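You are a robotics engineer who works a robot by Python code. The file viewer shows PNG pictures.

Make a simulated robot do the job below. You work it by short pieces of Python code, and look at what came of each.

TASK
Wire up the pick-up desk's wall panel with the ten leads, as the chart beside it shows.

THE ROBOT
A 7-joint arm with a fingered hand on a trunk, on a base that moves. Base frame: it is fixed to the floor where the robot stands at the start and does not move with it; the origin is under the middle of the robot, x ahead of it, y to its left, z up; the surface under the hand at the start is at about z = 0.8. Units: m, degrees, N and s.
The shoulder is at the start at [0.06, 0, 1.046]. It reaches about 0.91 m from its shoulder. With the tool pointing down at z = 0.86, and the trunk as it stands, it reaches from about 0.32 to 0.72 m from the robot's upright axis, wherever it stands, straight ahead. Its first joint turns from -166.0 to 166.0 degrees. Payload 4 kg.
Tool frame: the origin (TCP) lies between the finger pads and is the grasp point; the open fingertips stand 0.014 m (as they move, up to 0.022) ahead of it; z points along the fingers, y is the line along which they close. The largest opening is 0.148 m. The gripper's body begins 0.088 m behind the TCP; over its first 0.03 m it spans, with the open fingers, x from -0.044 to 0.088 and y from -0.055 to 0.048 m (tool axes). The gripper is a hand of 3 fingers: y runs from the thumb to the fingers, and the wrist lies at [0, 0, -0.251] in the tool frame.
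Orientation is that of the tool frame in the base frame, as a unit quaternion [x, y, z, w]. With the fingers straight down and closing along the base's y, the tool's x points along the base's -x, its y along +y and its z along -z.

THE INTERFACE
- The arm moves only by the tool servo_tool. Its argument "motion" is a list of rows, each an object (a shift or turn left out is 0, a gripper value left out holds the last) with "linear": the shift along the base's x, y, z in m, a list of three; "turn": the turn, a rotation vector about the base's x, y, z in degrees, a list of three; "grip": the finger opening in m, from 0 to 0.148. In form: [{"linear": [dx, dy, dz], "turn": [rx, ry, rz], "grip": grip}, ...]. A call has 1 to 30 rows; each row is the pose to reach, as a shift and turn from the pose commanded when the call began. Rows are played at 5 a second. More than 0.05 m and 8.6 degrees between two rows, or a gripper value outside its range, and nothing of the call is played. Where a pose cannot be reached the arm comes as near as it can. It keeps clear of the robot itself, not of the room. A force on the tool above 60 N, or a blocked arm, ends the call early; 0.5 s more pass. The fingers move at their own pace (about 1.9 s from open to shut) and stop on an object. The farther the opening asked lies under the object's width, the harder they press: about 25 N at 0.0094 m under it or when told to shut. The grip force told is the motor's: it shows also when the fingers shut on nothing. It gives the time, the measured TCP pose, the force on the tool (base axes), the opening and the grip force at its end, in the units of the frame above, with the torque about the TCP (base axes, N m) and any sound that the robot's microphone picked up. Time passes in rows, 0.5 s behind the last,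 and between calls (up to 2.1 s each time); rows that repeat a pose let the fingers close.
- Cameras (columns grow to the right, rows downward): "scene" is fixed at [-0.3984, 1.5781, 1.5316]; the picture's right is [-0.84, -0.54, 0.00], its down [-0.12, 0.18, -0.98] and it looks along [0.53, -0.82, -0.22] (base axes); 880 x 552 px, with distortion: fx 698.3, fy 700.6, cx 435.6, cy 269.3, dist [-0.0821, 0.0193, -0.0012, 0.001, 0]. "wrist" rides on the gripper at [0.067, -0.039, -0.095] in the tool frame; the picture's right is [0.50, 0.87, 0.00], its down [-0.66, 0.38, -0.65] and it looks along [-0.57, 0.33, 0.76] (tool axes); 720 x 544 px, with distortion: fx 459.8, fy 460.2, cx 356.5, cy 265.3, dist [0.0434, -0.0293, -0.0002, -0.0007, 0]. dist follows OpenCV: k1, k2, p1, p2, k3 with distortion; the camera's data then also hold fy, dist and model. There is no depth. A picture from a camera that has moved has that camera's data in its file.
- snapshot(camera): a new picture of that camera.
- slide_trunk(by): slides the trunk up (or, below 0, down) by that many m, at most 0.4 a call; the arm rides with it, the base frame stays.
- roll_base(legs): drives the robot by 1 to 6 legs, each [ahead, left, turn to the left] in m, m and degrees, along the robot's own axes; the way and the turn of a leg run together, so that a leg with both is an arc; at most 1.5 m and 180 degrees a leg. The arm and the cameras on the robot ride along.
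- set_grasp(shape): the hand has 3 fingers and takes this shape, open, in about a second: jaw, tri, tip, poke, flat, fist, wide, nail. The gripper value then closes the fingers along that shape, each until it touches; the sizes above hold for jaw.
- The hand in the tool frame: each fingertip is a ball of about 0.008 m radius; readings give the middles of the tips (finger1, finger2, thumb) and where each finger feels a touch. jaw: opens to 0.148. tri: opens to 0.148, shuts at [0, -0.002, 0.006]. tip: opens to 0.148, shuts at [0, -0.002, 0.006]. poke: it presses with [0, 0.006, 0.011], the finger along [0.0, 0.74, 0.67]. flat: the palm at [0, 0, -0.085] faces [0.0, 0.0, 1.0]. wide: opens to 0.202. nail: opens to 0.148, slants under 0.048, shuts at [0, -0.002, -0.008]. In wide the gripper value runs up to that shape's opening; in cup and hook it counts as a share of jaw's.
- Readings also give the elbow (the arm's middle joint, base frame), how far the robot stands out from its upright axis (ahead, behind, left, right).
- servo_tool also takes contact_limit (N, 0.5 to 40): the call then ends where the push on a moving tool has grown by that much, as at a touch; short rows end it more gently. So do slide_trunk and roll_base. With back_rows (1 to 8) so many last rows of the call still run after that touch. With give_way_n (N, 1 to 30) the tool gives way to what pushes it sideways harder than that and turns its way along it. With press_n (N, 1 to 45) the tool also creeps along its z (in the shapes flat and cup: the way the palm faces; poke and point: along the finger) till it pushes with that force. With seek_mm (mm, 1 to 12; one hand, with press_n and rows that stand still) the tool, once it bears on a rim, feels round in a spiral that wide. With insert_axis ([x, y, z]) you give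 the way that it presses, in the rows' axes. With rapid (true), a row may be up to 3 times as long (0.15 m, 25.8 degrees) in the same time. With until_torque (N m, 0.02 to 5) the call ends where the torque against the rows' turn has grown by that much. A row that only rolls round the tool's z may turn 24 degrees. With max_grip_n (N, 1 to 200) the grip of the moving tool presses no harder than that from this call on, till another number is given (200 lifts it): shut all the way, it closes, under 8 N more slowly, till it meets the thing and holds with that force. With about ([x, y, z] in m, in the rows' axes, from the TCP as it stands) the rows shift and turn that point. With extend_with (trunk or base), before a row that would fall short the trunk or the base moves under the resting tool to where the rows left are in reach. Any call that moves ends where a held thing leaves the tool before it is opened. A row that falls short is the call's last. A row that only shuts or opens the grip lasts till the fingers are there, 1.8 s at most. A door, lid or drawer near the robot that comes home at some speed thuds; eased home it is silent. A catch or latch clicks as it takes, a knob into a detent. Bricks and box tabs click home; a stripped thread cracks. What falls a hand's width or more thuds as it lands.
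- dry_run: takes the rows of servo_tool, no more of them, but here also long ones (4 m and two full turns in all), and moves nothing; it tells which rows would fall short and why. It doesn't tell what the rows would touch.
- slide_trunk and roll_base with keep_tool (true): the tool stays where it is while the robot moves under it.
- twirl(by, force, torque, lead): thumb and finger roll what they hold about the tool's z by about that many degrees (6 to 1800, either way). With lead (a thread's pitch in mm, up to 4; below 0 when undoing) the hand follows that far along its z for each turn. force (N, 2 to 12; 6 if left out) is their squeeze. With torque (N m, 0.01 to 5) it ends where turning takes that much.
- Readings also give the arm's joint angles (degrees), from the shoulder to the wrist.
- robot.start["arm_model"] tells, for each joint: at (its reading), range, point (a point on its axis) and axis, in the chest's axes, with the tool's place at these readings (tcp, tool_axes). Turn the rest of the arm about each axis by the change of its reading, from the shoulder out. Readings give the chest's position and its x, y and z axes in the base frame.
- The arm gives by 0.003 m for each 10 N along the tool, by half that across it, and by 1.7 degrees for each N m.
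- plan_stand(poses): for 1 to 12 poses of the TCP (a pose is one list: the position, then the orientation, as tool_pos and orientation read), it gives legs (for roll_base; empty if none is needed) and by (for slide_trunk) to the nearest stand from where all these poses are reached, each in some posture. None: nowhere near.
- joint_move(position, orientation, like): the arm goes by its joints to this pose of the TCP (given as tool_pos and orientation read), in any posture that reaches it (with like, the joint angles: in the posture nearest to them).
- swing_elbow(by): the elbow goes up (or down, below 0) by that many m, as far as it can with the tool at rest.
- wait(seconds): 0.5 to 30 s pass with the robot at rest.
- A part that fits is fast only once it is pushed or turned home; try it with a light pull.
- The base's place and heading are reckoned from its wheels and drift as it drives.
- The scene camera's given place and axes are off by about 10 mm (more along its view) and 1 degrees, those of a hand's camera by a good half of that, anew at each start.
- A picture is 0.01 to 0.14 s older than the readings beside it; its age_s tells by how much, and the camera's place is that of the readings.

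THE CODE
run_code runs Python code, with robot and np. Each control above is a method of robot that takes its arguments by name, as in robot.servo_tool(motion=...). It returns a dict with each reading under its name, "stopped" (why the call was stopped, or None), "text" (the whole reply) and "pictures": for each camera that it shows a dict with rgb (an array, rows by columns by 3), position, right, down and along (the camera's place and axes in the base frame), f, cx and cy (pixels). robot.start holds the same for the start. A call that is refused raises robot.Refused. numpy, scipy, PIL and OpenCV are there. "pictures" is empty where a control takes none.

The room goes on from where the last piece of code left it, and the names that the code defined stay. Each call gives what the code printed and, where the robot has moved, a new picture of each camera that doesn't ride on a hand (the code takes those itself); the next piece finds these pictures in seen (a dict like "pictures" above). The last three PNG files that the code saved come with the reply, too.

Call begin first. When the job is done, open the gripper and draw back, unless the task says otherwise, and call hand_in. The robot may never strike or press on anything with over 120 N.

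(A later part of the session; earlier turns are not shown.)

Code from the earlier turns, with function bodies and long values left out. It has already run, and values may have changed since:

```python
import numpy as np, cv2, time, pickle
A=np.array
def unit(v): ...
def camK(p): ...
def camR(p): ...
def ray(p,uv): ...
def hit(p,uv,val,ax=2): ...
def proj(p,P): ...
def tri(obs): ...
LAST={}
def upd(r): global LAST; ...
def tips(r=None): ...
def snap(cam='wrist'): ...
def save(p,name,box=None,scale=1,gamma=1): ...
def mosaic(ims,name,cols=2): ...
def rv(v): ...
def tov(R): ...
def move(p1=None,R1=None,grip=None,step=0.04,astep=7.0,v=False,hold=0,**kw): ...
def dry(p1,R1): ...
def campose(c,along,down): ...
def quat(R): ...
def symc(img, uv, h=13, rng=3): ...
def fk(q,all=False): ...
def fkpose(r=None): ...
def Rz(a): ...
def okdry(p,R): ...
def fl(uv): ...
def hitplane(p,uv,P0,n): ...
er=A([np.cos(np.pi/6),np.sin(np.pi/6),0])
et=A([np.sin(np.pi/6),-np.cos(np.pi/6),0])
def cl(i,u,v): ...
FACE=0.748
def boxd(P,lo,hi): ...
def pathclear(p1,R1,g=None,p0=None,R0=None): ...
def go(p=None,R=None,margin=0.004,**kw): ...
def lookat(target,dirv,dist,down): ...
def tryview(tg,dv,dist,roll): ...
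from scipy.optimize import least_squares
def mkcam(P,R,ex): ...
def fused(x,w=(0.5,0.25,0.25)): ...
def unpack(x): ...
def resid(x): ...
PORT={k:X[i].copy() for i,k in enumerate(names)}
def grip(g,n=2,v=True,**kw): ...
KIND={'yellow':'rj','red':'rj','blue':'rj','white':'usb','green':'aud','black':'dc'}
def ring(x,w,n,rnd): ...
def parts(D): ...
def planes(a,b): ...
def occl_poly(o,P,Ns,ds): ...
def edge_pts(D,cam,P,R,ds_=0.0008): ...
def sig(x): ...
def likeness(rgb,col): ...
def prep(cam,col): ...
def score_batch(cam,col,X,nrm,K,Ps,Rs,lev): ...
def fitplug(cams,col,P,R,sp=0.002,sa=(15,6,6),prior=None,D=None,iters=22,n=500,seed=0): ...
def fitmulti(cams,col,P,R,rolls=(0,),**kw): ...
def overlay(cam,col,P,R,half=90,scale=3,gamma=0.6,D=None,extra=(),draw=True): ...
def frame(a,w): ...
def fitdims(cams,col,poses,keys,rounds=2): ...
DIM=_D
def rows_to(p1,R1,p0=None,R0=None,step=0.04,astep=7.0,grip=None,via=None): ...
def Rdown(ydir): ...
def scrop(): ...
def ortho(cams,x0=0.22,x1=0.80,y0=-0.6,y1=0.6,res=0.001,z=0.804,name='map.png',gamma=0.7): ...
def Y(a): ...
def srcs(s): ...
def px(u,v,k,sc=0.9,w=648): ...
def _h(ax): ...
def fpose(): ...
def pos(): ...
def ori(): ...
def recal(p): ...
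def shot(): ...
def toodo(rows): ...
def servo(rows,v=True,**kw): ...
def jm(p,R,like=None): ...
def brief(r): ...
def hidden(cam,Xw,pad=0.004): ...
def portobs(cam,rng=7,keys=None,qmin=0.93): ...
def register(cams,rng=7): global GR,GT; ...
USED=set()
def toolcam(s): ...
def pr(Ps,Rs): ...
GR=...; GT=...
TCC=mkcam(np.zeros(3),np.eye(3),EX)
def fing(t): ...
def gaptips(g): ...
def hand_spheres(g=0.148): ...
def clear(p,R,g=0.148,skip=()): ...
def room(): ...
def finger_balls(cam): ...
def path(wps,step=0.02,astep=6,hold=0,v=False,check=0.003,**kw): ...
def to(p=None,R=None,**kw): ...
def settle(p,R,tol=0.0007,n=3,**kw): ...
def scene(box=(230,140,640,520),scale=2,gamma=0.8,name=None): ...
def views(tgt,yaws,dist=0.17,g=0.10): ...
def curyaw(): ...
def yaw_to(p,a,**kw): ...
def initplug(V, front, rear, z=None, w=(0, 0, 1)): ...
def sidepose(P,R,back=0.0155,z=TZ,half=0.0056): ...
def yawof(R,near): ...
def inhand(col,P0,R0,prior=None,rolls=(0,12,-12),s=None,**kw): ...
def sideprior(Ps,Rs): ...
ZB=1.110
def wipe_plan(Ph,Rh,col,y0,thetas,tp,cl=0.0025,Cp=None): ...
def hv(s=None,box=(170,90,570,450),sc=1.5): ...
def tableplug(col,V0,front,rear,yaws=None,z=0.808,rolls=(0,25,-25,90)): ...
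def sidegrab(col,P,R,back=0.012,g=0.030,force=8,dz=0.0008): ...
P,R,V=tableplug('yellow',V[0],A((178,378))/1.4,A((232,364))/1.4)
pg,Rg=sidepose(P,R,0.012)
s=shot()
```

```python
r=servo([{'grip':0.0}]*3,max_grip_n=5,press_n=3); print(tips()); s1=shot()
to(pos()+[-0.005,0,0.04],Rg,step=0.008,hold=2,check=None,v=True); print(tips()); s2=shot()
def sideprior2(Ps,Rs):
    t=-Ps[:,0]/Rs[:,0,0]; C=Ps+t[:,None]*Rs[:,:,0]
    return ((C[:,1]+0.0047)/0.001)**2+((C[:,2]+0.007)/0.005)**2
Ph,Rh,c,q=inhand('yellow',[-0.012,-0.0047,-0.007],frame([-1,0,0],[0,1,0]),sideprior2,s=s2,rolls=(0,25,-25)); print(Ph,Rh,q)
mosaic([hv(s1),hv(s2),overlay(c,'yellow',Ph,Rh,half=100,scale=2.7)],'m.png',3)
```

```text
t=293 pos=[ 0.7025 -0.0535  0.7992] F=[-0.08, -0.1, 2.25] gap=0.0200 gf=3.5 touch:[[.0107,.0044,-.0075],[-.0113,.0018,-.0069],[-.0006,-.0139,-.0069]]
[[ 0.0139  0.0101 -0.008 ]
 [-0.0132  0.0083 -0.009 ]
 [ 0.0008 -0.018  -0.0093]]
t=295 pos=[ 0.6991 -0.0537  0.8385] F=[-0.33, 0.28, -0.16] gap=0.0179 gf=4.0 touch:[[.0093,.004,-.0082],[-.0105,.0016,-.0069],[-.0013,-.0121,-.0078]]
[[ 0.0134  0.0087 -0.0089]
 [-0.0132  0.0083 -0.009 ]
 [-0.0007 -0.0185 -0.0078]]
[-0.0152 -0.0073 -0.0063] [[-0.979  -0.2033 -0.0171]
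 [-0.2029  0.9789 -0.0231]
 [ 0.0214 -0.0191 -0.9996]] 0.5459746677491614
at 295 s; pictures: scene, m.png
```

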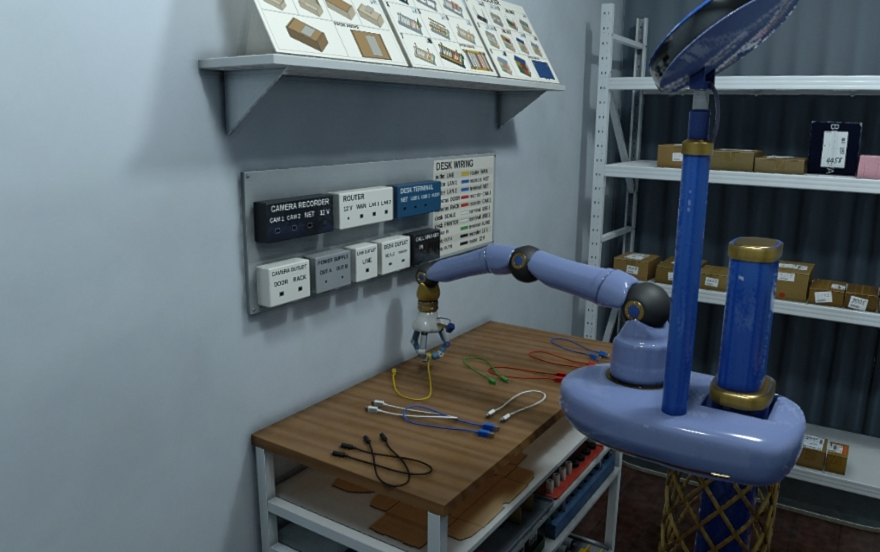

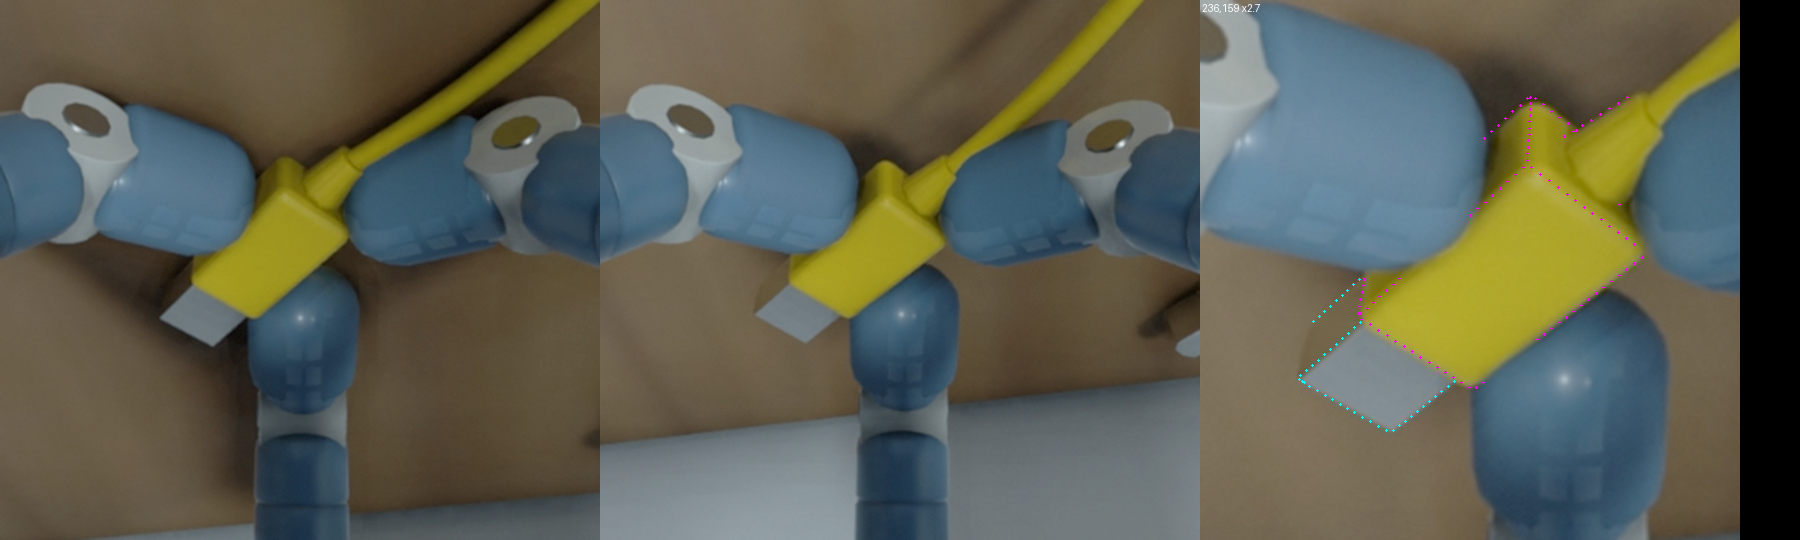

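```python
for nm,uv in [('nail15 dip',(1217-720,1268-1088)),('nail15 pip',(1395-720,1297-1088))]:
    P_=hitplane(TCC,uv,et*0.0098,et); print(nm,'r %.4f z %.4f'%(P_@er,P_[2]))
lib10=r'''
def fing(t):
    r=np.hypot(t[0],t[1]); e=A([t[0],t[1],0])/r
    if t[2]<-0.003: dip=e*(r+0.021)+[0,0,-0.017]; pip=e*(0.046+0.35*r)+[0,0,-0.044]
    elif r<0.035: dip=e*(r+0.0152)+[0,0,-0.012]; pip=e*(0.042+0.35*r)+[0,0,-0.042]
    else: dip=e*(0.050+0.5*(r-0.035))+[0,0,-0.012]; pip=e*(0.054+0.1*(r-0.035))+[0,0,-0.042]
    return A(t),dip,pip,e*0.036+[0,0,-0.088]
YC=-0.193
def touches(r=None):
    r=r or LAST; return [None if (t is None or isinstance(t,str)) else A(t,float) for t in r.get('touch',[None]*3)]
def wipe_plan(Ph,Rh,col,y0,thetas,tp,Cp,psi,pit0=20,cl=0.002,corner=False,roll=0):
    D=DIM[KIND[col]]; a0=Rh[:,0].copy(); a0[2]=0; a0=unit(a0); z=A([0,0,1.]); n=np.cross(a0,z)
    b0=np.cross(n,Rh[:,0]); s_end=(Ph-Cp)@Rh[:,0]+D['T']; off=(Ph-Cp)@b0; offn=(Ph-Cp)@n
    hh=(D['tw']/2*abs(Rh[:,1]@b0)+D['tn']/2*abs(Rh[:,2]@b0)) if not D['rnd'] else D['tw']/2
    B=np.stack([A([1.,0,0]),np.cross([1.,0,0],[0,0,-1.]),A([0,0,-1.])],1)@np.stack([a0,n,z],1).T
    S=hand_spheres(tp); C0=A([c for c,_ in S]); rad=A([r for _,r in S]); out=[]; Rm=room()
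    want=min(D['T']-D['ch']-0.003,0.008)
    for th in thetas:
        pit=max(th,pit0); R=Rz(psi)@rv([roll*np.clip((70-th)/40,0,1),0,0])@rv([0,-pit,0])@B
        t=np.radians(th); a=np.cos(t)*a0+np.sin(t)*z; b=-np.sin(t)*a0+np.cos(t)*z
        Q=Cp+(s_end-D['ch'])*a+(off-hh)*b+offn*n
        gx=np.arange(-0.006,want+1e-6,0.0005); gy=(YC+np.arange(-0.006,want+0.006,0.0005)) if corner else A([y0])
        Gd=np.stack(list(np.meshgrid(FACE+gx,gy,indexing='ij'))+[np.full((len(gx),len(gy)),ZB)],-1).reshape(-1,3)
        ps=Gd-R@Q; dm=np.full(len(ps),9.)
        for dz in (0,-0.005):
            C=ps[:,None]+(C0@R.T)[None]+[0,0,dz]
            for k in('low','up','wall'):
                lo,hi=Rm[k]; d=np.maximum(A(lo)-C,C-A(hi)); dm=np.minimum(dm,(np.linalg.norm(np.maximum(d,0),axis=2)+np.minimum(d.max(2),0)-rad).min(1))
        ov=np.minimum(Gd[:,0]-FACE,Gd[:,1]-YC); sc_=np.where(dm>=cl,np.minimum(ov,want)+0.01*np.minimum(dm,0.006)-0.003*abs(Gd[:,1]-YC-want)*corner,-1+dm); i=sc_.argmax()
        out.append((ps[i],R,ov[i],th,dm[i]))
    return out
'''
open('lib10.py','w').write(lib10); exec(lib10)
print(LAST.get('touch'))
Cp=A([-0.001,-0.0045,-0.0075])
for corner in (False,True):
  for pit0 in (20,30):
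    for psi in ([10,20] if not corner else [20,35,45,55]):
      for roll in ([0,10] if not corner else [0]):
        W=wipe_plan(Ph,Rh,'yellow',0.03,[0,20,40,60,90],tips(),Cp,psi,pit0,corner=corner,roll=roll); print(corner,pit0,psi,roll,[round(float(w[2])*1000,1) for w in W],W[0][0]-0.251*W[0][1][:,2])
```

```text
nail15 dip r 0.0344 z -0.0162
nail15 pip r 0.0549 z -0.0418
[[0.0093, 0.004, -0.0082], [-0.0105, 0.0016, -0.0069], [-0.0013, -0.0121, -0.0078]]
False 20 10 0 [-3.5, -1.0, 6.5, 8.0, 8.0] [0.6366 0.015  1.3261]
False 20 10 10 [-5.0, -2.5, 6.0, 8.0, 8.0] [ 0.6416 -0.022   1.3235]
False 20 20 0 [-5.0, -2.5, 1.0, 5.0, 8.0] [ 0.6393 -0.0035  1.3261]
False 20 20 10 [-6.0, -4.5, 1.0, 5.0, 8.0] [ 0.6512 -0.0388  1.3235]
False 30 10 0 [-2.5, 2.0, 6.5, 8.0, 8.0] [0.6022 0.0088 1.3039]
False 30 10 10 [-2.5, 1.5, 6.0, 8.0, 8.0] [ 0.6081 -0.0244  1.3017]
False 30 20 0 [-5.0, -1.5, 1.0, 5.0, 8.0] [ 0.6056 -0.0157  1.3039]
False 30 20 10 [-2.5, -1.5, 1.0, 5.0, 8.0] [ 0.6196 -0.0474  1.3017]
True 20 20 0 [1.5, 4.0, 8.0, 8.0, 8.0] [ 0.6458 -0.2185  1.3261]
True 20 35 0 [8.0, 8.0, 8.0, 8.0, 8.0] [ 0.6645 -0.2442  1.3261]
True 20 45 0 [8.0, 8.0, 8.0, 8.0, 8.0] [ 0.6762 -0.2592  1.3261]
True 20 55 0 [6.0, 7.5, 8.0, 8.0, 8.0] [ 0.6883 -0.2719  1.3261]
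True 30 20 0 [2.5, 6.5, 8.0, 8.0, 8.0] [ 0.6131 -0.2307  1.3039]
True 30 35 0 [8.0, 8.0, 8.0, 8.0, 8.0] [ 0.6351 -0.2647  1.3039]
True 30 45 0 [8.0, 8.0, 8.0, 8.0, 8.0] [ 0.6508 -0.2845  1.3039]
True 30 55 0 [8.0, 8.0, 8.0, 8.0, 8.0] [ 0.6697 -0.3013  1.3039]
at 295 s; pictures: none, as the robot has not moved
```

```python
to([0.60,-0.02,0.95],Rg,step=0.015,v=True)
def roll(dx,dy):
    r=upd(robot.roll_base(legs=[[dx,dy,0]])); print(brief(r),'base',(GR@A(r['chest position'])+GT).round(3)); return r
def reg(tg,dv=(1,0.1,-0.45),dist=0.28,roll_=0,rng=12,**kw):
    d=unit(dv); p,R=lookat(tg,d,dist,rv(d*roll_)@A([0,0,1.])); path([(p,R)],hold=3,**kw); s=shot(); register([s],rng); return recal(s['raw'])
roll(0.005,-0.11)
s=reg([0.748,0.0,1.22],dv=(1,0.3,-0.3),dist=0.24); print(brief(LAST)); save(s,'a.png',gamma=0.7)
```

```text
t=297 pos=[ 0.6001 -0.0201  0.9511] F=[0.4, -0.8, 1.1] gap=0.0178 gf=3.6 touch:[[.0087,.0041,-.0079],[-.0115,.0006,-.0079],[-.0017,-.0115,-.008]]
t=299 pos=[ 0.6044 -0.1308  0.9514] F=[-0.4, 0.7, -0.3] gap=0.0178 gf=3.4 touch:[[.009,.0041,-.0073],[-.011,.0014,-.0074],[-.0006,-.0117,-.0086]] base [-0.003 -0.089  1.115]
register 6 [-0.4321  0.7303 -0.0673  0.1079] res 0.06 0.2
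t=303 pos=[ 0.6409 -0.0314  1.2498] F=[0.35, 0.19, -0.09] gap=0.0178 gf=3.2 touch:[[.0096,.0032,-.0086],[-.0107,.0017,-.008],[-.0013,-.0119,-.0079]]
at 303 s; pictures: scene, a.png
```

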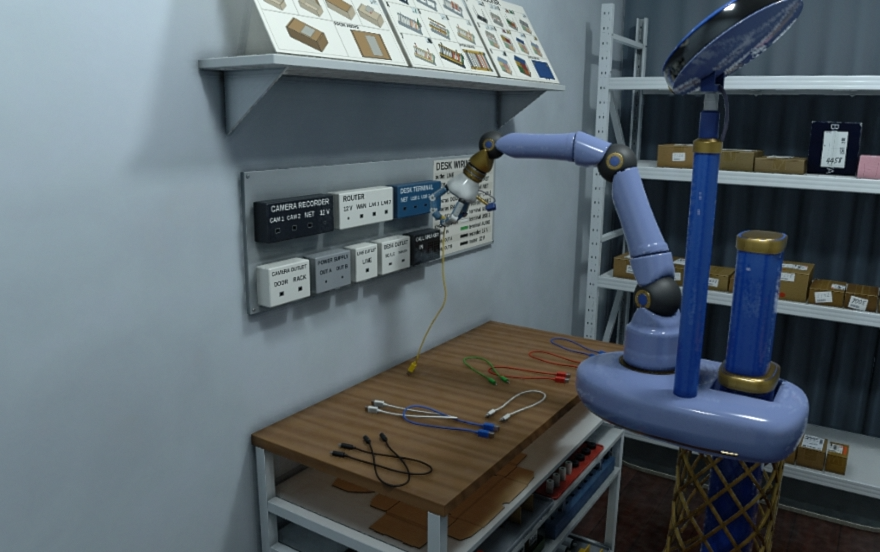

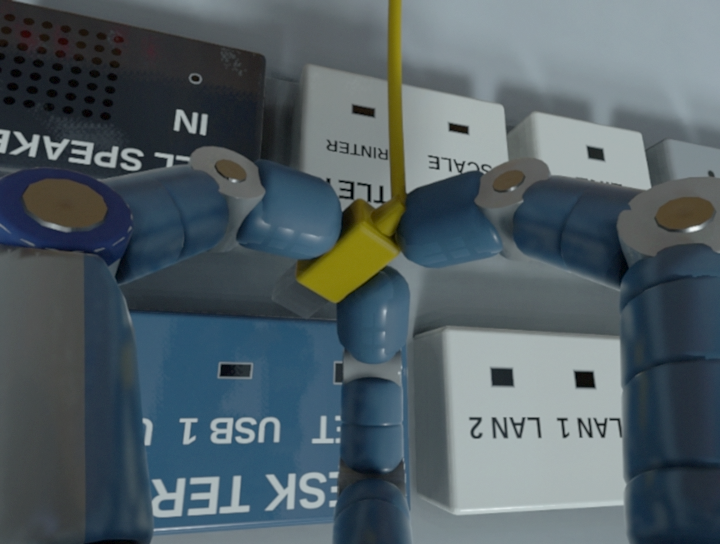

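```python
TH=[0,10,20,30,40,50,60,70,80,90]
WP=wipe_plan(Ph,Rh,'yellow',0,TH,tips(),Cp,38,30,corner=True); p,R=WP[0][:2]
back=-0.03*unit([1,0.5,0])
path([([0.66,-0.22,1.12],R),(p+back+[0,0,-0.005],R)],hold=2,v=True); print(LAST['joint angles'])
Ph,Rh,c,q=inhand('yellow',Ph,Rh,sideprior2); print(Ph,Rh[:,0],Rh[:,1],q)
WP=wipe_plan(Ph,Rh,'yellow',0,TH,tips(),Cp,38,30,corner=True); p,R=WP[0][:2]
print([(w[0].round(4),round(float(w[2]),4)) for w in WP])
settle(p+back*0.6+[0,0,-0.004],R)
to(p+[0,0,-0.004],R,step=0.004,contact_limit=2.5,check=0,hold=1,v=True); ims=[hv()]
for seg in [(0,3),(3,5)]:
    r=path([w[:2] for w in WP[seg[0]:seg[1]]],step=0.002,astep=3,check=-0.001,contact_limit=5,hold=1,v=True); ims.append(hv())
    if r['stopped']: break
mosaic(ims,'m.png',3)
```

```text
t=309 pos=[ 0.7099 -0.2081  1.0824] F=[0.2, -0.17, 0.18] gap=0.0171 gf=4.8 touch:[[.0089,.0041,-.0083],[-.011,.0027,-.0047],[-.0023,-.0116,-.0063]]
[39.9, 52.1, 47.6, 55.8, -14.6, 62.7, -148.3]
[-0.0164 -0.0069 -0.0053] [-0.9784 -0.1882  0.0854] [-0.1905  0.9815 -0.0191] 0.5147432653330348
[(array([ 0.7379, -0.1945,  1.0859]), 0.008), (array([ 0.7359, -0.1961,  1.09  ]), 0.008), (array([ 0.7344, -0.1972,  1.0945]), 0.008), (array([ 0.7337, -0.1978,  1.0993]), 0.008), (array([ 0.7346, -0.1971,  1.0998]), 0.008), (array([ 0.7356, -0.1964,  1.1005]), 0.008), (array([ 0.7363, -0.1957,  1.1014]), 0.008), (array([ 0.737 , -0.1952,  1.1024]), 0.008), (array([ 0.7375, -0.1948,  1.1036]), 0.008), (array([ 0.7379, -0.1946,  1.1049]), 0.008)]
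t=312 pos=[ 0.7388 -0.194   1.0813] F=[0.4, 0.3, -0.6] gap=0.0171 gf=4.6 touch:[[.0087,.0038,-.0084],[-.0099,.0007,-.0046],[-.0025,-.0124,-.0081]]
t=315 pos=[ 0.734  -0.1969  1.093 ] F=[-1.3, -0.5, -2.0] gap=0.0164 gf=5.2 touch:[[.0092,.0043,-.0051],[-.0085,.0019,-.0049],[-.0025,-.0117,-.0057]]
t=317 pos=[ 0.7339 -0.1984  1.1006] F=[-0.1, -0.4, -1.6] gap=0.0132 gf=5.0 touch:[[.0064,.0033,-.0034],[-.008,.0025,-.0004],[-.0033,-.0119,-.0023]]
at 317 s; pictures: scene, m.png
```

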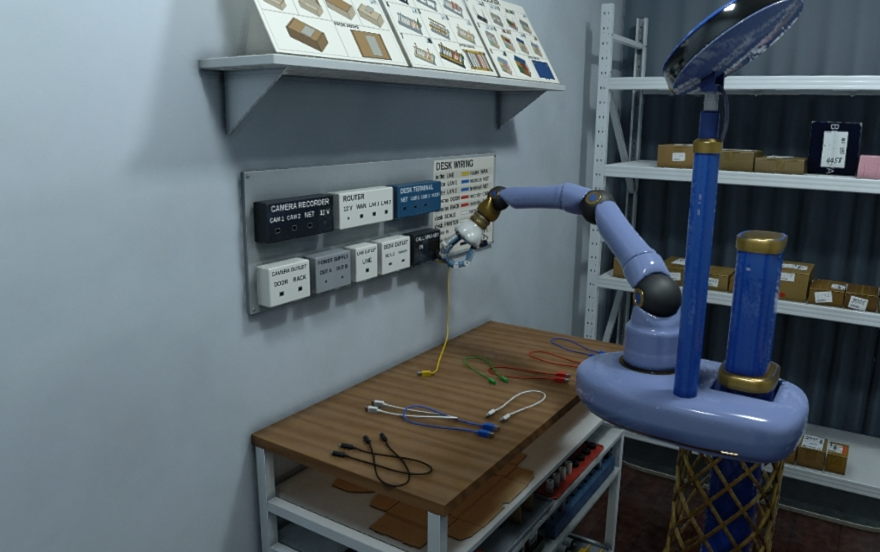

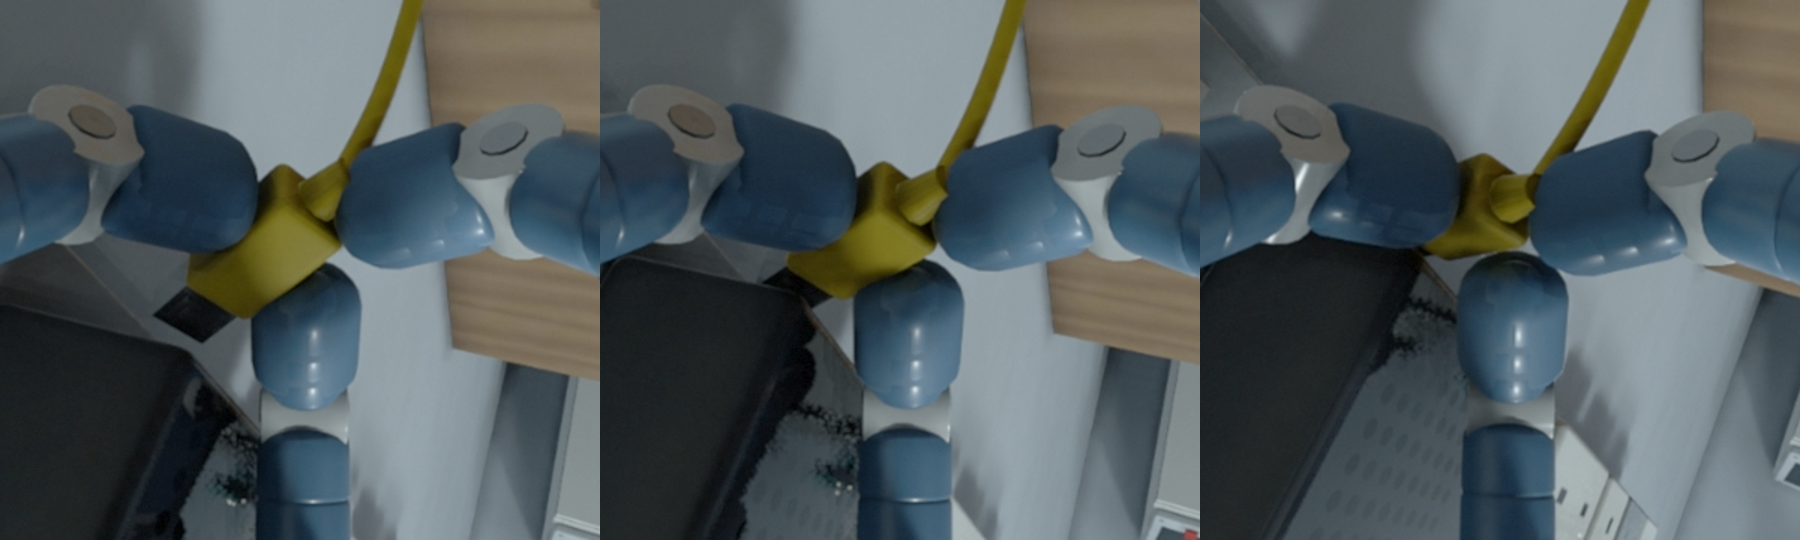

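```python
print(tips(),LAST['touch'])
def touchprior(col,w=1.0,r=None):
    D=DIM[KIND[col]]; T=[t for t in touches(r) if t is not None]
    def pr(Ps,Rs):
        s=0
        for t in T:
            q=np.einsum('nij,ni->nj',Rs,t-Ps)
            if D['rnd']: e=np.stack([abs(q[:,0]+D['L']/2)-D['L']/2,np.hypot(q[:,1],q[:,2])-D['W']/2],1)
            else: e=abs(q-[-D['L']/2,0,0])-[D['L']/2,D['W']/2,D['N']/2]
            d=np.linalg.norm(np.maximum(e,0),axis=1)+np.minimum(e.max(1),0)
            s=s+w*np.minimum(((d+0.0001)/0.0006)**2,25)
        return s
    return pr
def pivoted(Ph,Rh,Cp,th):
    a0=Rh[:,0].copy(); th0=np.degrees(np.arcsin(a0[2])); a0[2]=0; n=unit(np.cross(a0,[0,0,1.])); M=rv(n*(th-th0)); return Cp+M@(Ph-Cp),M@Rh
s=shot(); res=[]
for th in (20,35,50):
    P1,R1=pivoted(Ph,Rh,Cp,th); P1,R1,c,q=inhand('yellow',P1+[0,0,0.003],R1,touchprior('yellow'),s=s,rolls=(0,)); print(th,P1,R1[:,0],R1[:,1],q); res.append(overlay(c,'yellow',P1,R1,half=80,scale=3.5,gamma=0.45))
mosaic(res,'m.png',3)
```

```text
[[ 0.011   0.0079 -0.0088]
 [-0.01    0.0079 -0.0081]
 [-0.0005 -0.0166 -0.0058]] [[0.0064, 0.0033, -0.0034], [-0.008, 0.0025, -0.0004], [-0.0033, -0.0119, -0.0023]]
20 [-0.013  -0.0084  0.0074] [-0.8176 -0.2517  0.5179] [-0.1169  0.9532  0.2787] 0.652216126732101
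35 [-0.013  -0.0084  0.0074] [-0.8175 -0.2519  0.5178] [-0.1174  0.9533  0.2784] 0.6477304971650086
50 [-0.013  -0.0084  0.0074] [-0.8175 -0.2517  0.5181] [-0.1176  0.9534  0.2778] 0.6521116762425105
at 317 s; pictures: m.png
```

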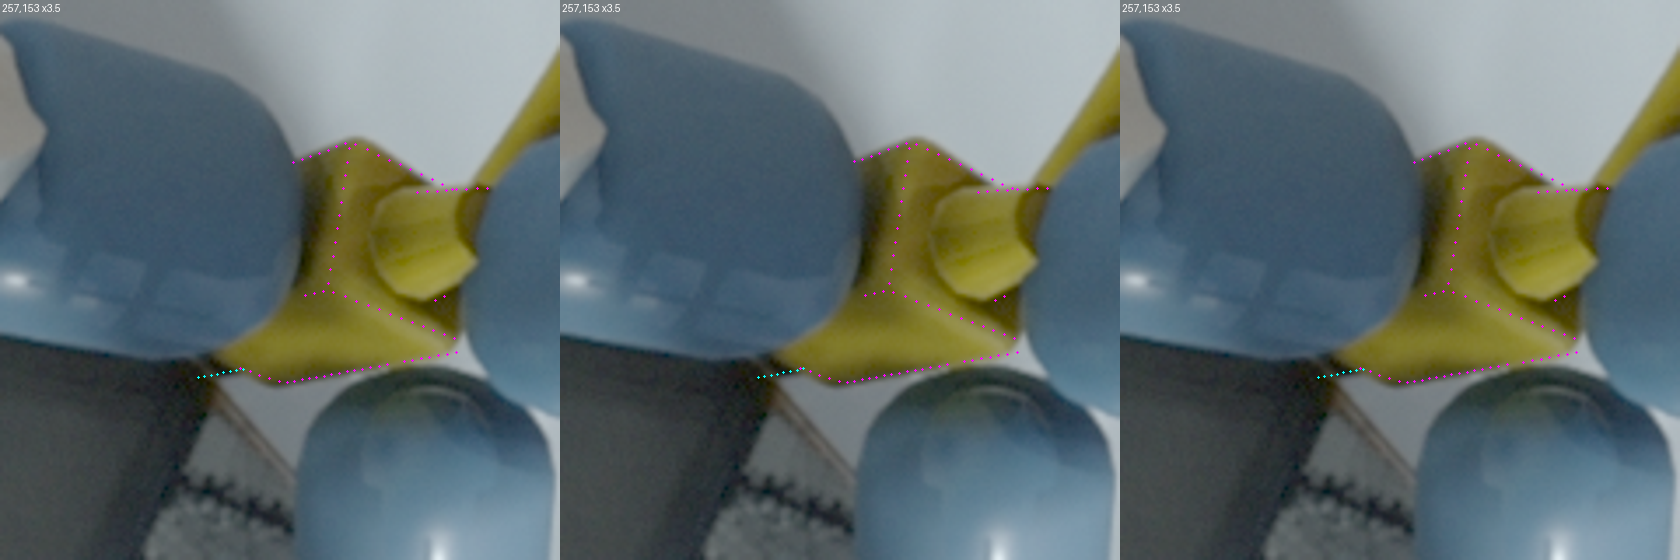

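```python
Ph,Rh=P1,R1
p,R=fpose(); path([(p+[0,0,-0.003],R),(p+[-0.03,-0.02,-0.004],R),(p+[-0.10,-0.02,0.03],R)],step=0.006,check=None,v=True)
r=upd(robot.slide_trunk(by=0.035)); print(brief(r))
to([0.62,-0.10,1.24],R,step=0.015); roll(0.003,0.25)
def plugpose(Ph,Rh,tipw,Rw,col):
    R=Rw@Rh.T; return A(tipw)-R@(Ph+Rh[:,0]*DIM[KIND[col]]['T']),R
Rw=frame([1,0,0],[0,1,0])
p,R=plugpose(Ph,Rh,PORT['WAN']-[0.05,0,0],Rw,'yellow'); print(p,R)
to(p,R,hold=3,v=True); print(LAST['joint angles']); s=shot(); print({k:(uv-proj(s,PORT[k])).round(1) for k,uv in portobs(s,12,qmin=0.85).items()})
save(s,'a.png',gamma=0.7,scale=1.3)
```

```text
t=322 pos=[ 0.6353 -0.2166  1.131 ] F=[-0.1, -0.6, 0.8] gap=0.0131 gf=5.4 touch:[[.0084,.0039,-.004],[-.0082,.0023,-.0008],[-.0029,-.0115,-.0019]]
t=323 pos=[ 0.6353 -0.2179  1.1661] F=[-1.0, 0.3, -0.9] gap=0.0131 gf=5.1 touch:[[.0072,.0044,-.0032],[-.0084,.0026,-.0008],[-.0031,-.0124,-.0025]]
t=327 pos=[0.6243 0.1474 1.2397] F=[0.0, 0.6, 0.3] gap=0.0131 gf=4.9 touch:[[.0083,.0041,-.0044],[-.0078,.0015,-.001],[-.0029,-.0112,-.0024]] base [0.002 0.159 1.149]
[0.6673 0.186  1.2801] [[-0.8175 -0.2517  0.5181]
 [-0.1176  0.9534  0.2778]
 [-0.5639  0.1661 -0.809 ]]
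t=329 pos=[0.6669 0.1856 1.2795] F=[-0.23, -0.04, -0.16] gap=0.0131 gf=4.8 touch:[[.0079,.0031,-.0037],[-.0079,.0022,-.0012],[-.0037,-.012,-.0021]]
[35.5, 26.3, 48.0, 70.4, -5.6, 57.4, -97.2]
{'OUTB': array([-2.5, -0.5]), 'CNET': array([ 0.4, -0.5]), 'C12': array([ 0.7, -0.7]), 'RACK': array([ 0.8, -1. ]), 'OUTA': array([ 0.9, -1.3]), 'CAM2': array([ 0.2, -0.5])}
at 329 s; pictures: scene, a.png
```

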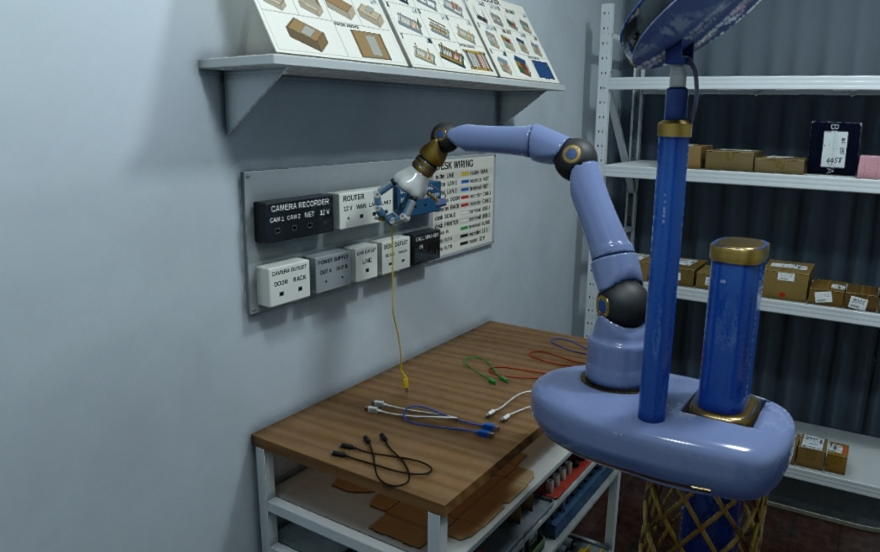

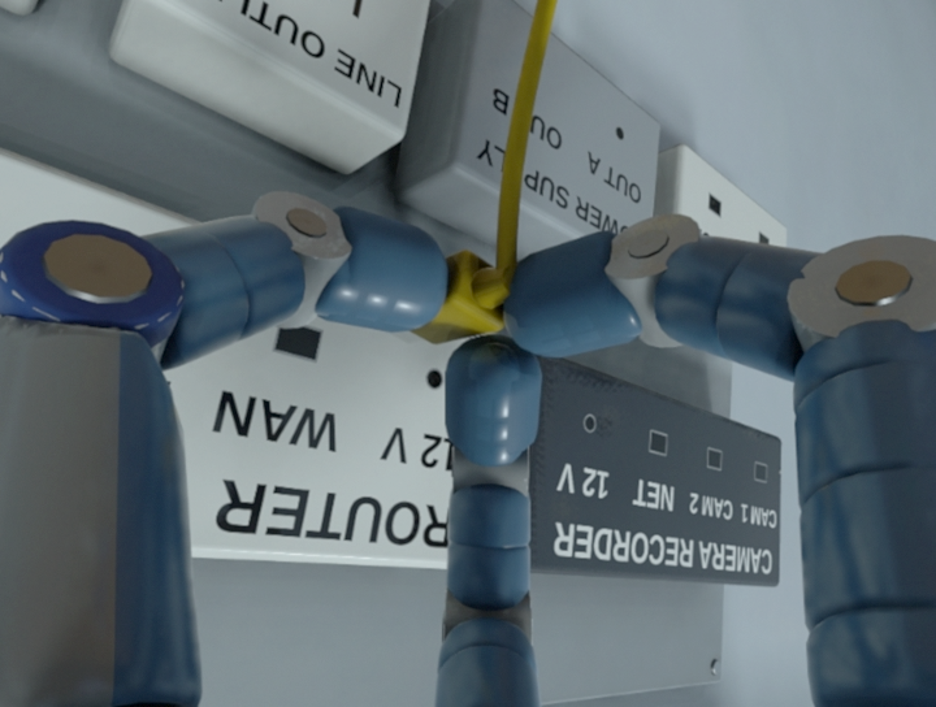

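```python
def portobs(cam,rng=7,keys=None,qmin=0.9):
    # match each socket in a picture rectified to the panel's face
    out={}; res=0.0004; h=24; m=int(rng*0.0004/res*1.3)+3
    for k,Xp in PORT.items():
        if (keys and k not in keys) or (not keys and k in USED): continue
        Q=camR(cam).T@(Xp-cam['position']); dv=unit(Xp-cam['position'])
        if Q[2]<0.05 or abs(Q[0]/Q[2])>0.9 or abs(Q[1]/Q[2])>0.7 or dv[0]<0.5: continue
        uv=proj(cam,Xp)
        if not(25<uv[0]<695 and 25<uv[1]<519) or hidden(cam,Xp,0.003): continue
        n=h+m+3; a=np.arange(-n,n+1)*res; G=Xp+np.stack([np.zeros((2*n+1,2*n+1)),*np.meshgrid(a,a)],-1)
        U=proj(cam,G.reshape(-1,3)).astype(np.float32).reshape(2*n+1,2*n+1,2)
        im=cv2.remap(cam['rgb'],U[...,0].copy(),U[...,1].copy(),cv2.INTER_CUBIC)
        c,q=symc(im,(n,n),h=h if k in('R12','C12','OUTA','OUTB','IN','AUDIO') else h+2,rng=m)
        g=im[int(c[1])-1:int(c[1])+2,int(c[0])-1:int(c[0])+2].mean()
        if q>qmin and g<80: out[k]=proj(cam,Xp+[0,(c[0]-n)*res,(c[1]-n)*res])
    return out
print({k:(uv-proj(s,PORT[k])).round(1) for k,uv in portobs(s,8).items()})
register([s],8); s=recal(s['raw'])
P1,R1,c,q=inhand('yellow',Ph,Rh,touchprior('yellow'),s=s,rolls=(0,8,-8),sa=(5,5,5),sp=0.001); print(Ph,P1,R1[:,0],R1[:,1],q); Ph,Rh=P1,R1
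def tipw(col):
    P,R=fpose(); return P+R@(Ph+Rh[:,0]*DIM[KIND[col]]['T'])
p,R=plugpose(Ph,Rh,PORT['WAN']-[0.006,0,0],Rw,'yellow'); to(p,R,step=0.01,hold=1); print(settle(p,R,tol=0.0005))
s=shot(); ims=[overlay(s,'yellow',s['P']+s['R']@Ph,s['R']@Rh,half=110,scale=3,extra=[PORT['WAN']])]
print(clear(p+[0.014,0,0],R,tips()))
r=servo([{'linear':[0.001*k,0,0]} for k in range(1,15)],contact_limit=2); print('tip-port',(tipw('yellow')-PORT['WAN'])*1000)
s=shot(); ims.append(overlay(s,'yellow',s['P']+s['R']@Ph,s['R']@Rh,half=110,scale=3,extra=[PORT['WAN']])); mosaic(ims,'m.png',2)
```

```text
{'OUTB': array([4.3, 3.7]), 'CNET': array([ 0.6, -0.5]), 'C12': array([ 0.7, -0.7]), 'OUTA': array([ 0.9, -1.3])}
register 4 [-0.6773 -3.765   1.0056  0.3354] res 0.36 3.7
[-0.013  -0.0084  0.0074] [-0.0099 -0.0022  0.0118] [-0.6695  0.1074  0.735 ] [ 0.0006  0.9896 -0.144 ] 0.5141978844313414
[ 0.0009 -0.0005  0.0005]
(0.0039, 'up', 9)
t=337 pos=[0.7161 0.1847 1.2796] F=[-1.4, -0.8, -1.4] gap=0.0128 gf=5.2 STOPPED: stopped in row 7: the force on the tool changed by as much as was asked touch:[[.0082,.0029,-.0042],[-.0073,.0018,-.0011],[-.0028,-.0121,-.0037]]
tip-port [-2.6807 -0.8551 -0.5748]
at 337 s; pictures: scene, m.png
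```

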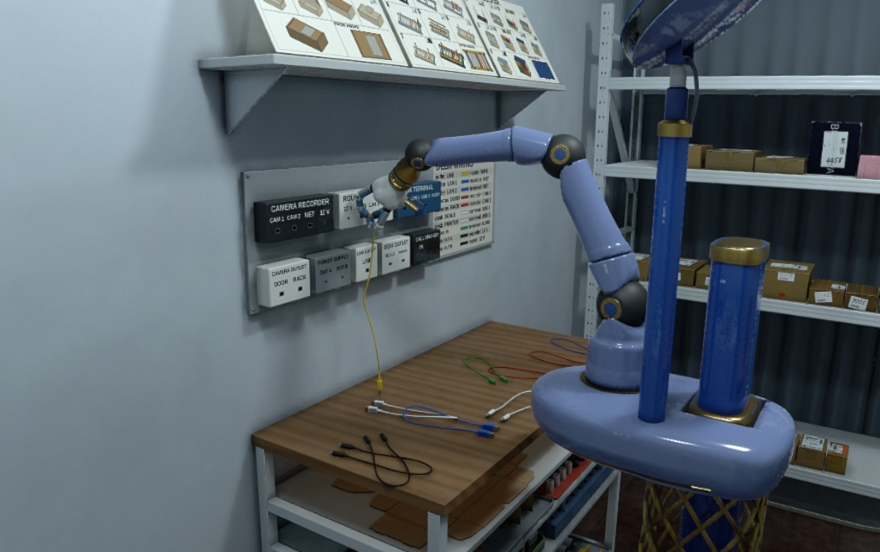

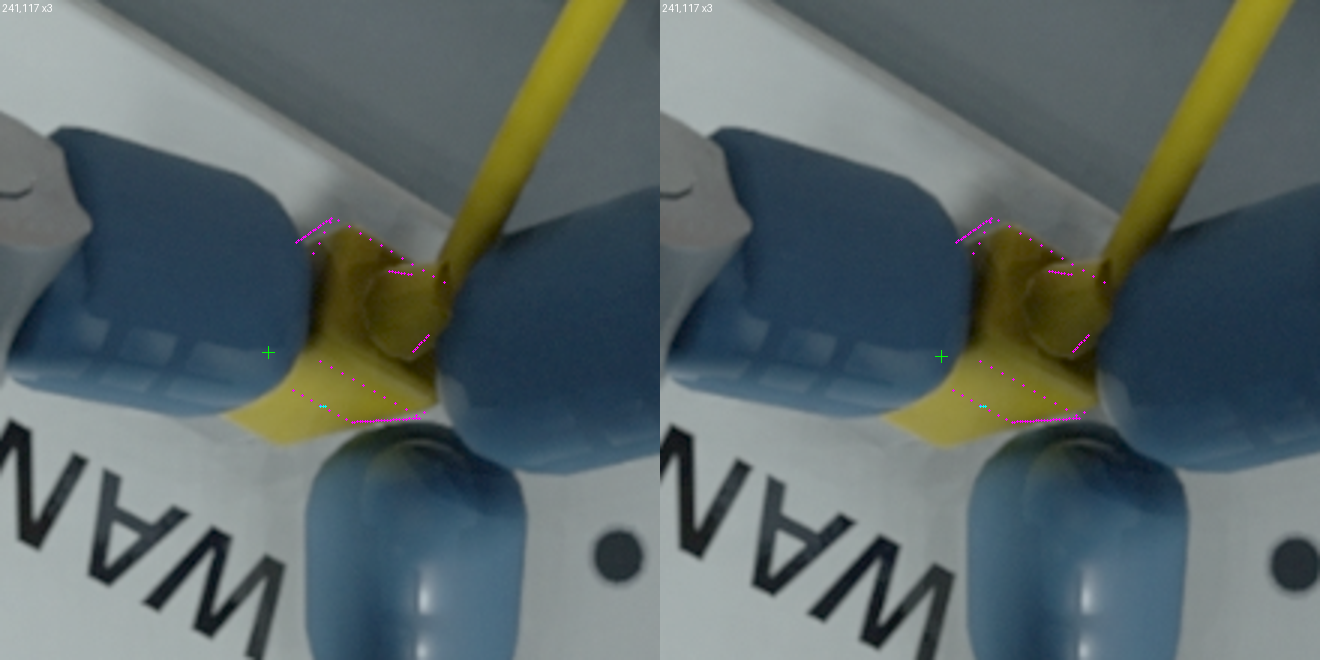

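```python
to(pos()+[-0.045,0,0],step=0.008,hold=3,check=None,v=True); sA=shot()
def register(cams,rng=7,keys=None):
    global GR,GT
    M=[(c,k,uv) for c in cams for k,uv in portobs(c,rng,keys).items()]; c0=A([0.748,0.1,1.2])
    def f(x,M): return np.r_[np.concatenate([proj(c,Rz(x[3]).T@(PORT[k]-c0-x[:3]/1000)+c0)-uv for c,k,uv in M]),x[2]*0.7,x[3]*1.5,x[0]*0.1]
    while len(M)>=3:
        s=least_squares(f,np.zeros(4),args=(M,),loss='cauchy',f_scale=0.5); x=s.x; e=np.hypot(*s.fun[:-3].reshape(-1,2).T)
        if e.max()<1.0: break
        M.pop(int(e.argmax()))
    if len(M)<3: print('register FAILED'); return False
    print('register',[m[1] for m in M],x.round(2),'max res %.1f'%e.max())
    GR,GT=Rz(x[3])@GR,Rz(x[3])@(GT-c0)+c0+x[:3]/1000; return True
_lk=likeness
def likeness(rgb,col):
    if col=='yellow':
        f=cv2.GaussianBlur(rgb.astype(np.float32),(0,0),0.6); r,g,b=f[...,0],f[...,1],f[...,2]; s=r+g+b+20
        return sig(((np.minimum(r,g)-b-0.5*np.maximum(r-g,0))/s-0.10)/0.025)
    return _lk(rgb,col)
to(pos()+[-0.04,-0.03,0.02],step=0.015,hold=3); sB=shot()
register([sA,sB],14); sA=recal(sA['raw']); sB=recal(sB['raw'])
Ph0=A([-0.013,-0.0084,0.0074]); Rh0=frame([-0.8175,-0.2517,0.5181],[-0.1176,0.9534,0.2778])
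cs=[toolcam(sA),toolcam(sB)]
Ph,Rh,s_,n=fitmulti(cs,'yellow',Ph0,Rh0,rolls=(0,0,5),prior=touchprior('yellow',2),sp=0.0008,sa=(4,4,4)); print(Ph,Rh[:,0],Rh[:,1],s_/n)
mosaic([overlay(c,'yellow',Ph,Rh,half=80,scale=4) for c in cs],'m.png',2)
```

```text
t=339 pos=[0.6706 0.1844 1.2816] F=[-0.09, 0.23, -0.4] gap=0.0128 gf=5.1 touch:[[.0083,.0025,-.0045],[-.0081,.0022,-.0006],[-.0032,-.0117,-.0033]]
register ['LAN2', 'OUTB', 'OUTA', 'LAN2', 'OUTB', 'OUTA'] [ 0.75  4.53 -1.02 -0.32] max res 0.8
[-0.0121 -0.0082  0.0046] [-0.8544 -0.2102  0.4751] [-0.0467  0.9419  0.3327] 0.6419581078594265
at 340 s; pictures: scene, m.png
```

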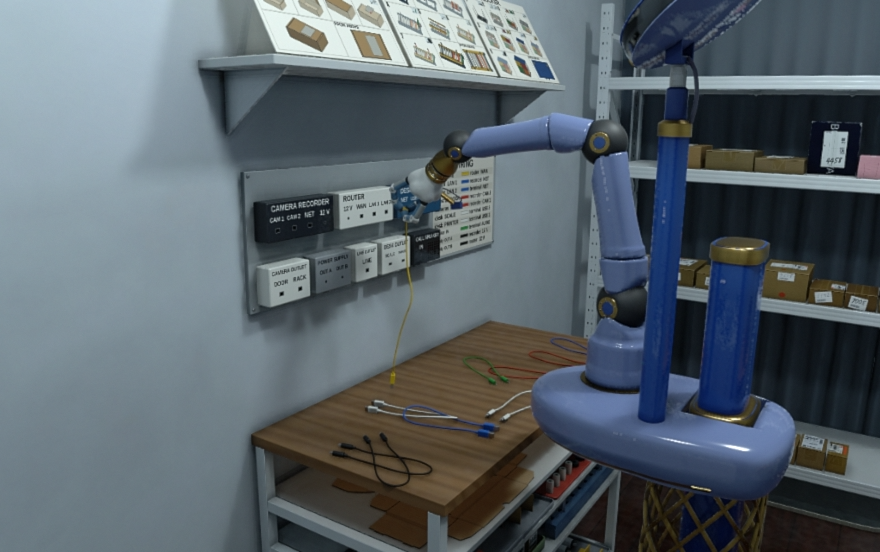

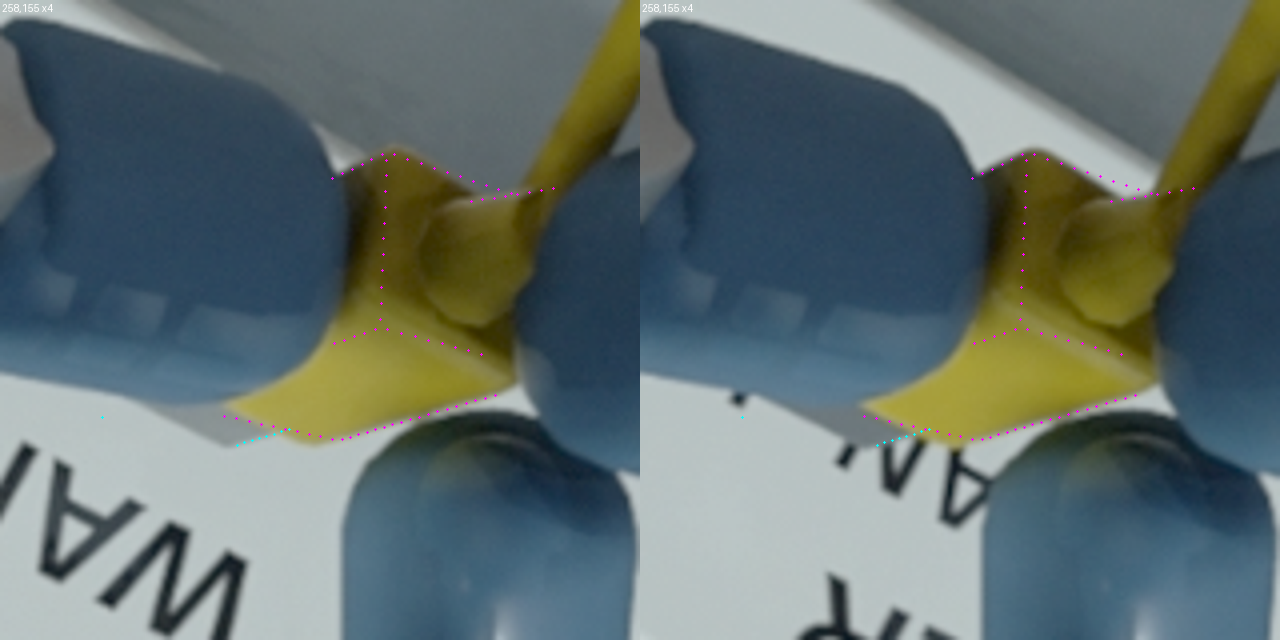

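```python
def corner(col,where,sy,sz):
    D=DIM[KIND[col]]; e=0.0003
    if where=='rear': return A([-D['L']+e,sy*(D['W']/2-e),sz*(D['N']/2-e)])
    if where=='front': return A([-e,sy*(D['W']/2-e),sz*(D['N']/2-e)])
    if where=='tip': return A([D['T']-D['ch'],sy*D['tw']/2,sz*D['tn']/2])
def pnp(obs,P0,R0,prior=None,sig=0.8):
    def un(x): return P0+x[:3]/1000,R0@rv(x[3:])
    def f(x):
        P,R=un(x); r=[(proj(c,P+R@X)-uv)/sig for c,X,uv in obs]
        r.append(x[3:]/30); r.append(x[:3]/20)
        if prior is not None: r.append(np.sqrt(prior(P[None],R[None])+1e-6))
        return np.concatenate(r)
    s=least_squares(f,np.zeros(6)); print('pnp res',(s.fun[:2*len(obs)]*sig).round(1)); return un(s.x)
z_=lambda u,v,x0,y0,k:A([u/k+x0-0.5,v/k+y0-0.5])
pts=[(('front',1,1),(315,446)),(('rear',1,1),(520,383)),(('rear',-1,1),(368,305)),(('rear',-1,-1),(395,146)),(('tip',1,1),(228,447))]
P1,R1=pnp([(cs[0],corner('yellow',*k),z_(*uv,258,155,4)) for k,uv in pts],Ph,Rh,touchprior('yellow',2)); print(P1,R1[:,0],R1[:,1],P1+R1[:,0]*0.014, Ph+Rh[:,0]*0.014)
P2,R2,s_,n=fitplug(cs,'yellow',P1,R1,prior=touchprior('yellow',2),sp=0.0003,sa=(1.5,1.5,1.5),iters=12); print(P2,R2[:,0],R2[:,1],s_/n,P2+R2[:,0]*0.014)
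mosaic([overlay(cs[0],'yellow',P1,R1,half=80,scale=4),overlay(cs[0],'yellow',P2,R2,half=80,scale=4)],'m.png',2)
```

```text
pnp res [ 1.1 -0.6  2.9  1.3 -2.3 -0.9 -0.5 -0.  -1.9 -0. ]
[-0.0139 -0.0078  0.0076] [-0.8462 -0.2161  0.4872] [-0.1462  0.9732  0.1776] [-0.0258 -0.0108  0.0144] [-0.0241 -0.0112  0.0112]
[-0.0141 -0.0085  0.0067] [-0.8556 -0.2435  0.4567] [-0.1319  0.9558  0.2627] 0.4966937521380287 [-0.0261 -0.0119  0.0131]
at 340 s; pictures: m.png
```

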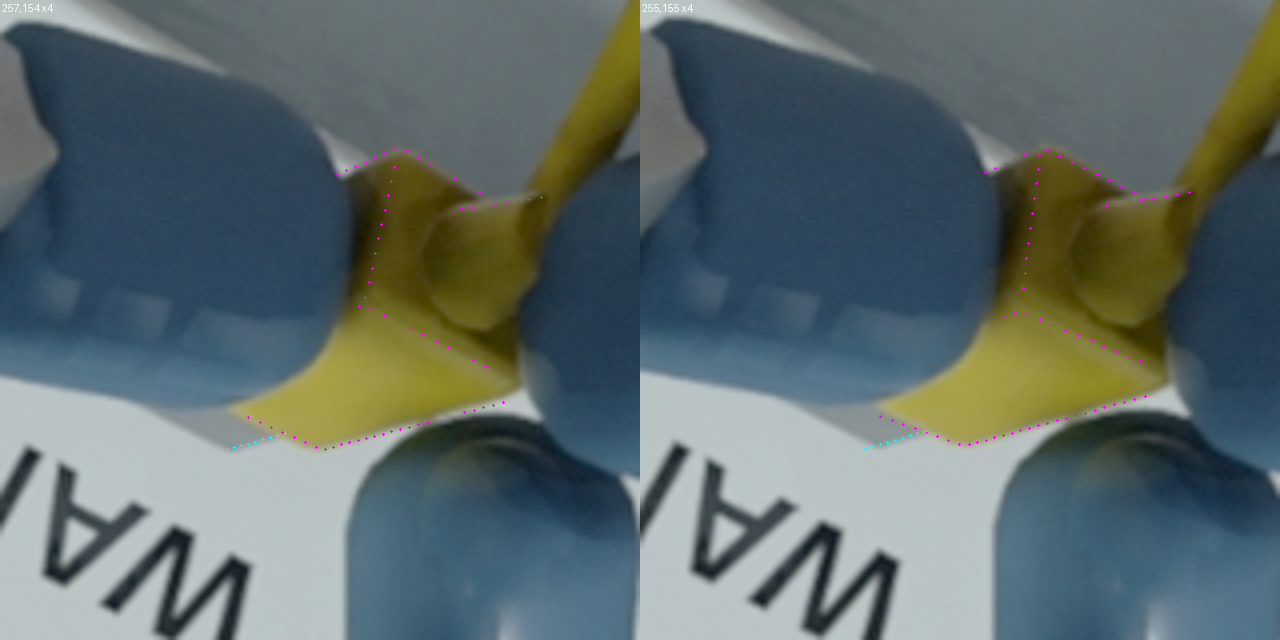

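```python
Ph,Rh=P2,R2
p,R=plugpose(Ph,Rh,PORT['WAN']-[0.005,0,0],Rw,'yellow'); print([clear(p+[d,0,0],R,tips()) for d in(0.005,0.010,0.014)])
to(p-[0.02,0,0],R); to(p,R,step=0.01,hold=1); print(settle(p,R,tol=0.0005))
def sv(k,col='yellow',half=110,scale=3):
    s=shot(); return overlay(s,col,s['P']+s['R']@Ph,s['R']@Rh,half=half,scale=scale,extra=[PORT[k]+[0,dy,dz] for dy in(-0.0062,0.0062) for dz in(-0.0043,0.0043)])
ims=[sv('WAN')]
r=servo([{'linear':[0.001*k,0,0]} for k in range(1,14)],contact_limit=2); print('tip-port',(tipw('yellow')-PORT['WAN'])*1000)
ims.append(sv('WAN')); mosaic(ims,'m.png',2)
```

```text
[(0.0123, 'up', 9), (0.0073, 'up', 9), (0.0033, 'up', 9)]
[-0.0001  0.0004 -0.0001]
t=348 pos=[0.7148 0.187  1.2802] F=[-1.5, 0.0, 0.4] gap=0.0128 gf=5.0 STOPPED: stopped in row 5: the force on the tool changed by as much as was asked touch:[[.0078,.0035,-.0045],[-.0069,.0033,-.0006],[-.0019,-.0124,-.0035]]
tip-port [-1.8878  0.8358  0.0472]
at 348 s; pictures: scene, m.png
```

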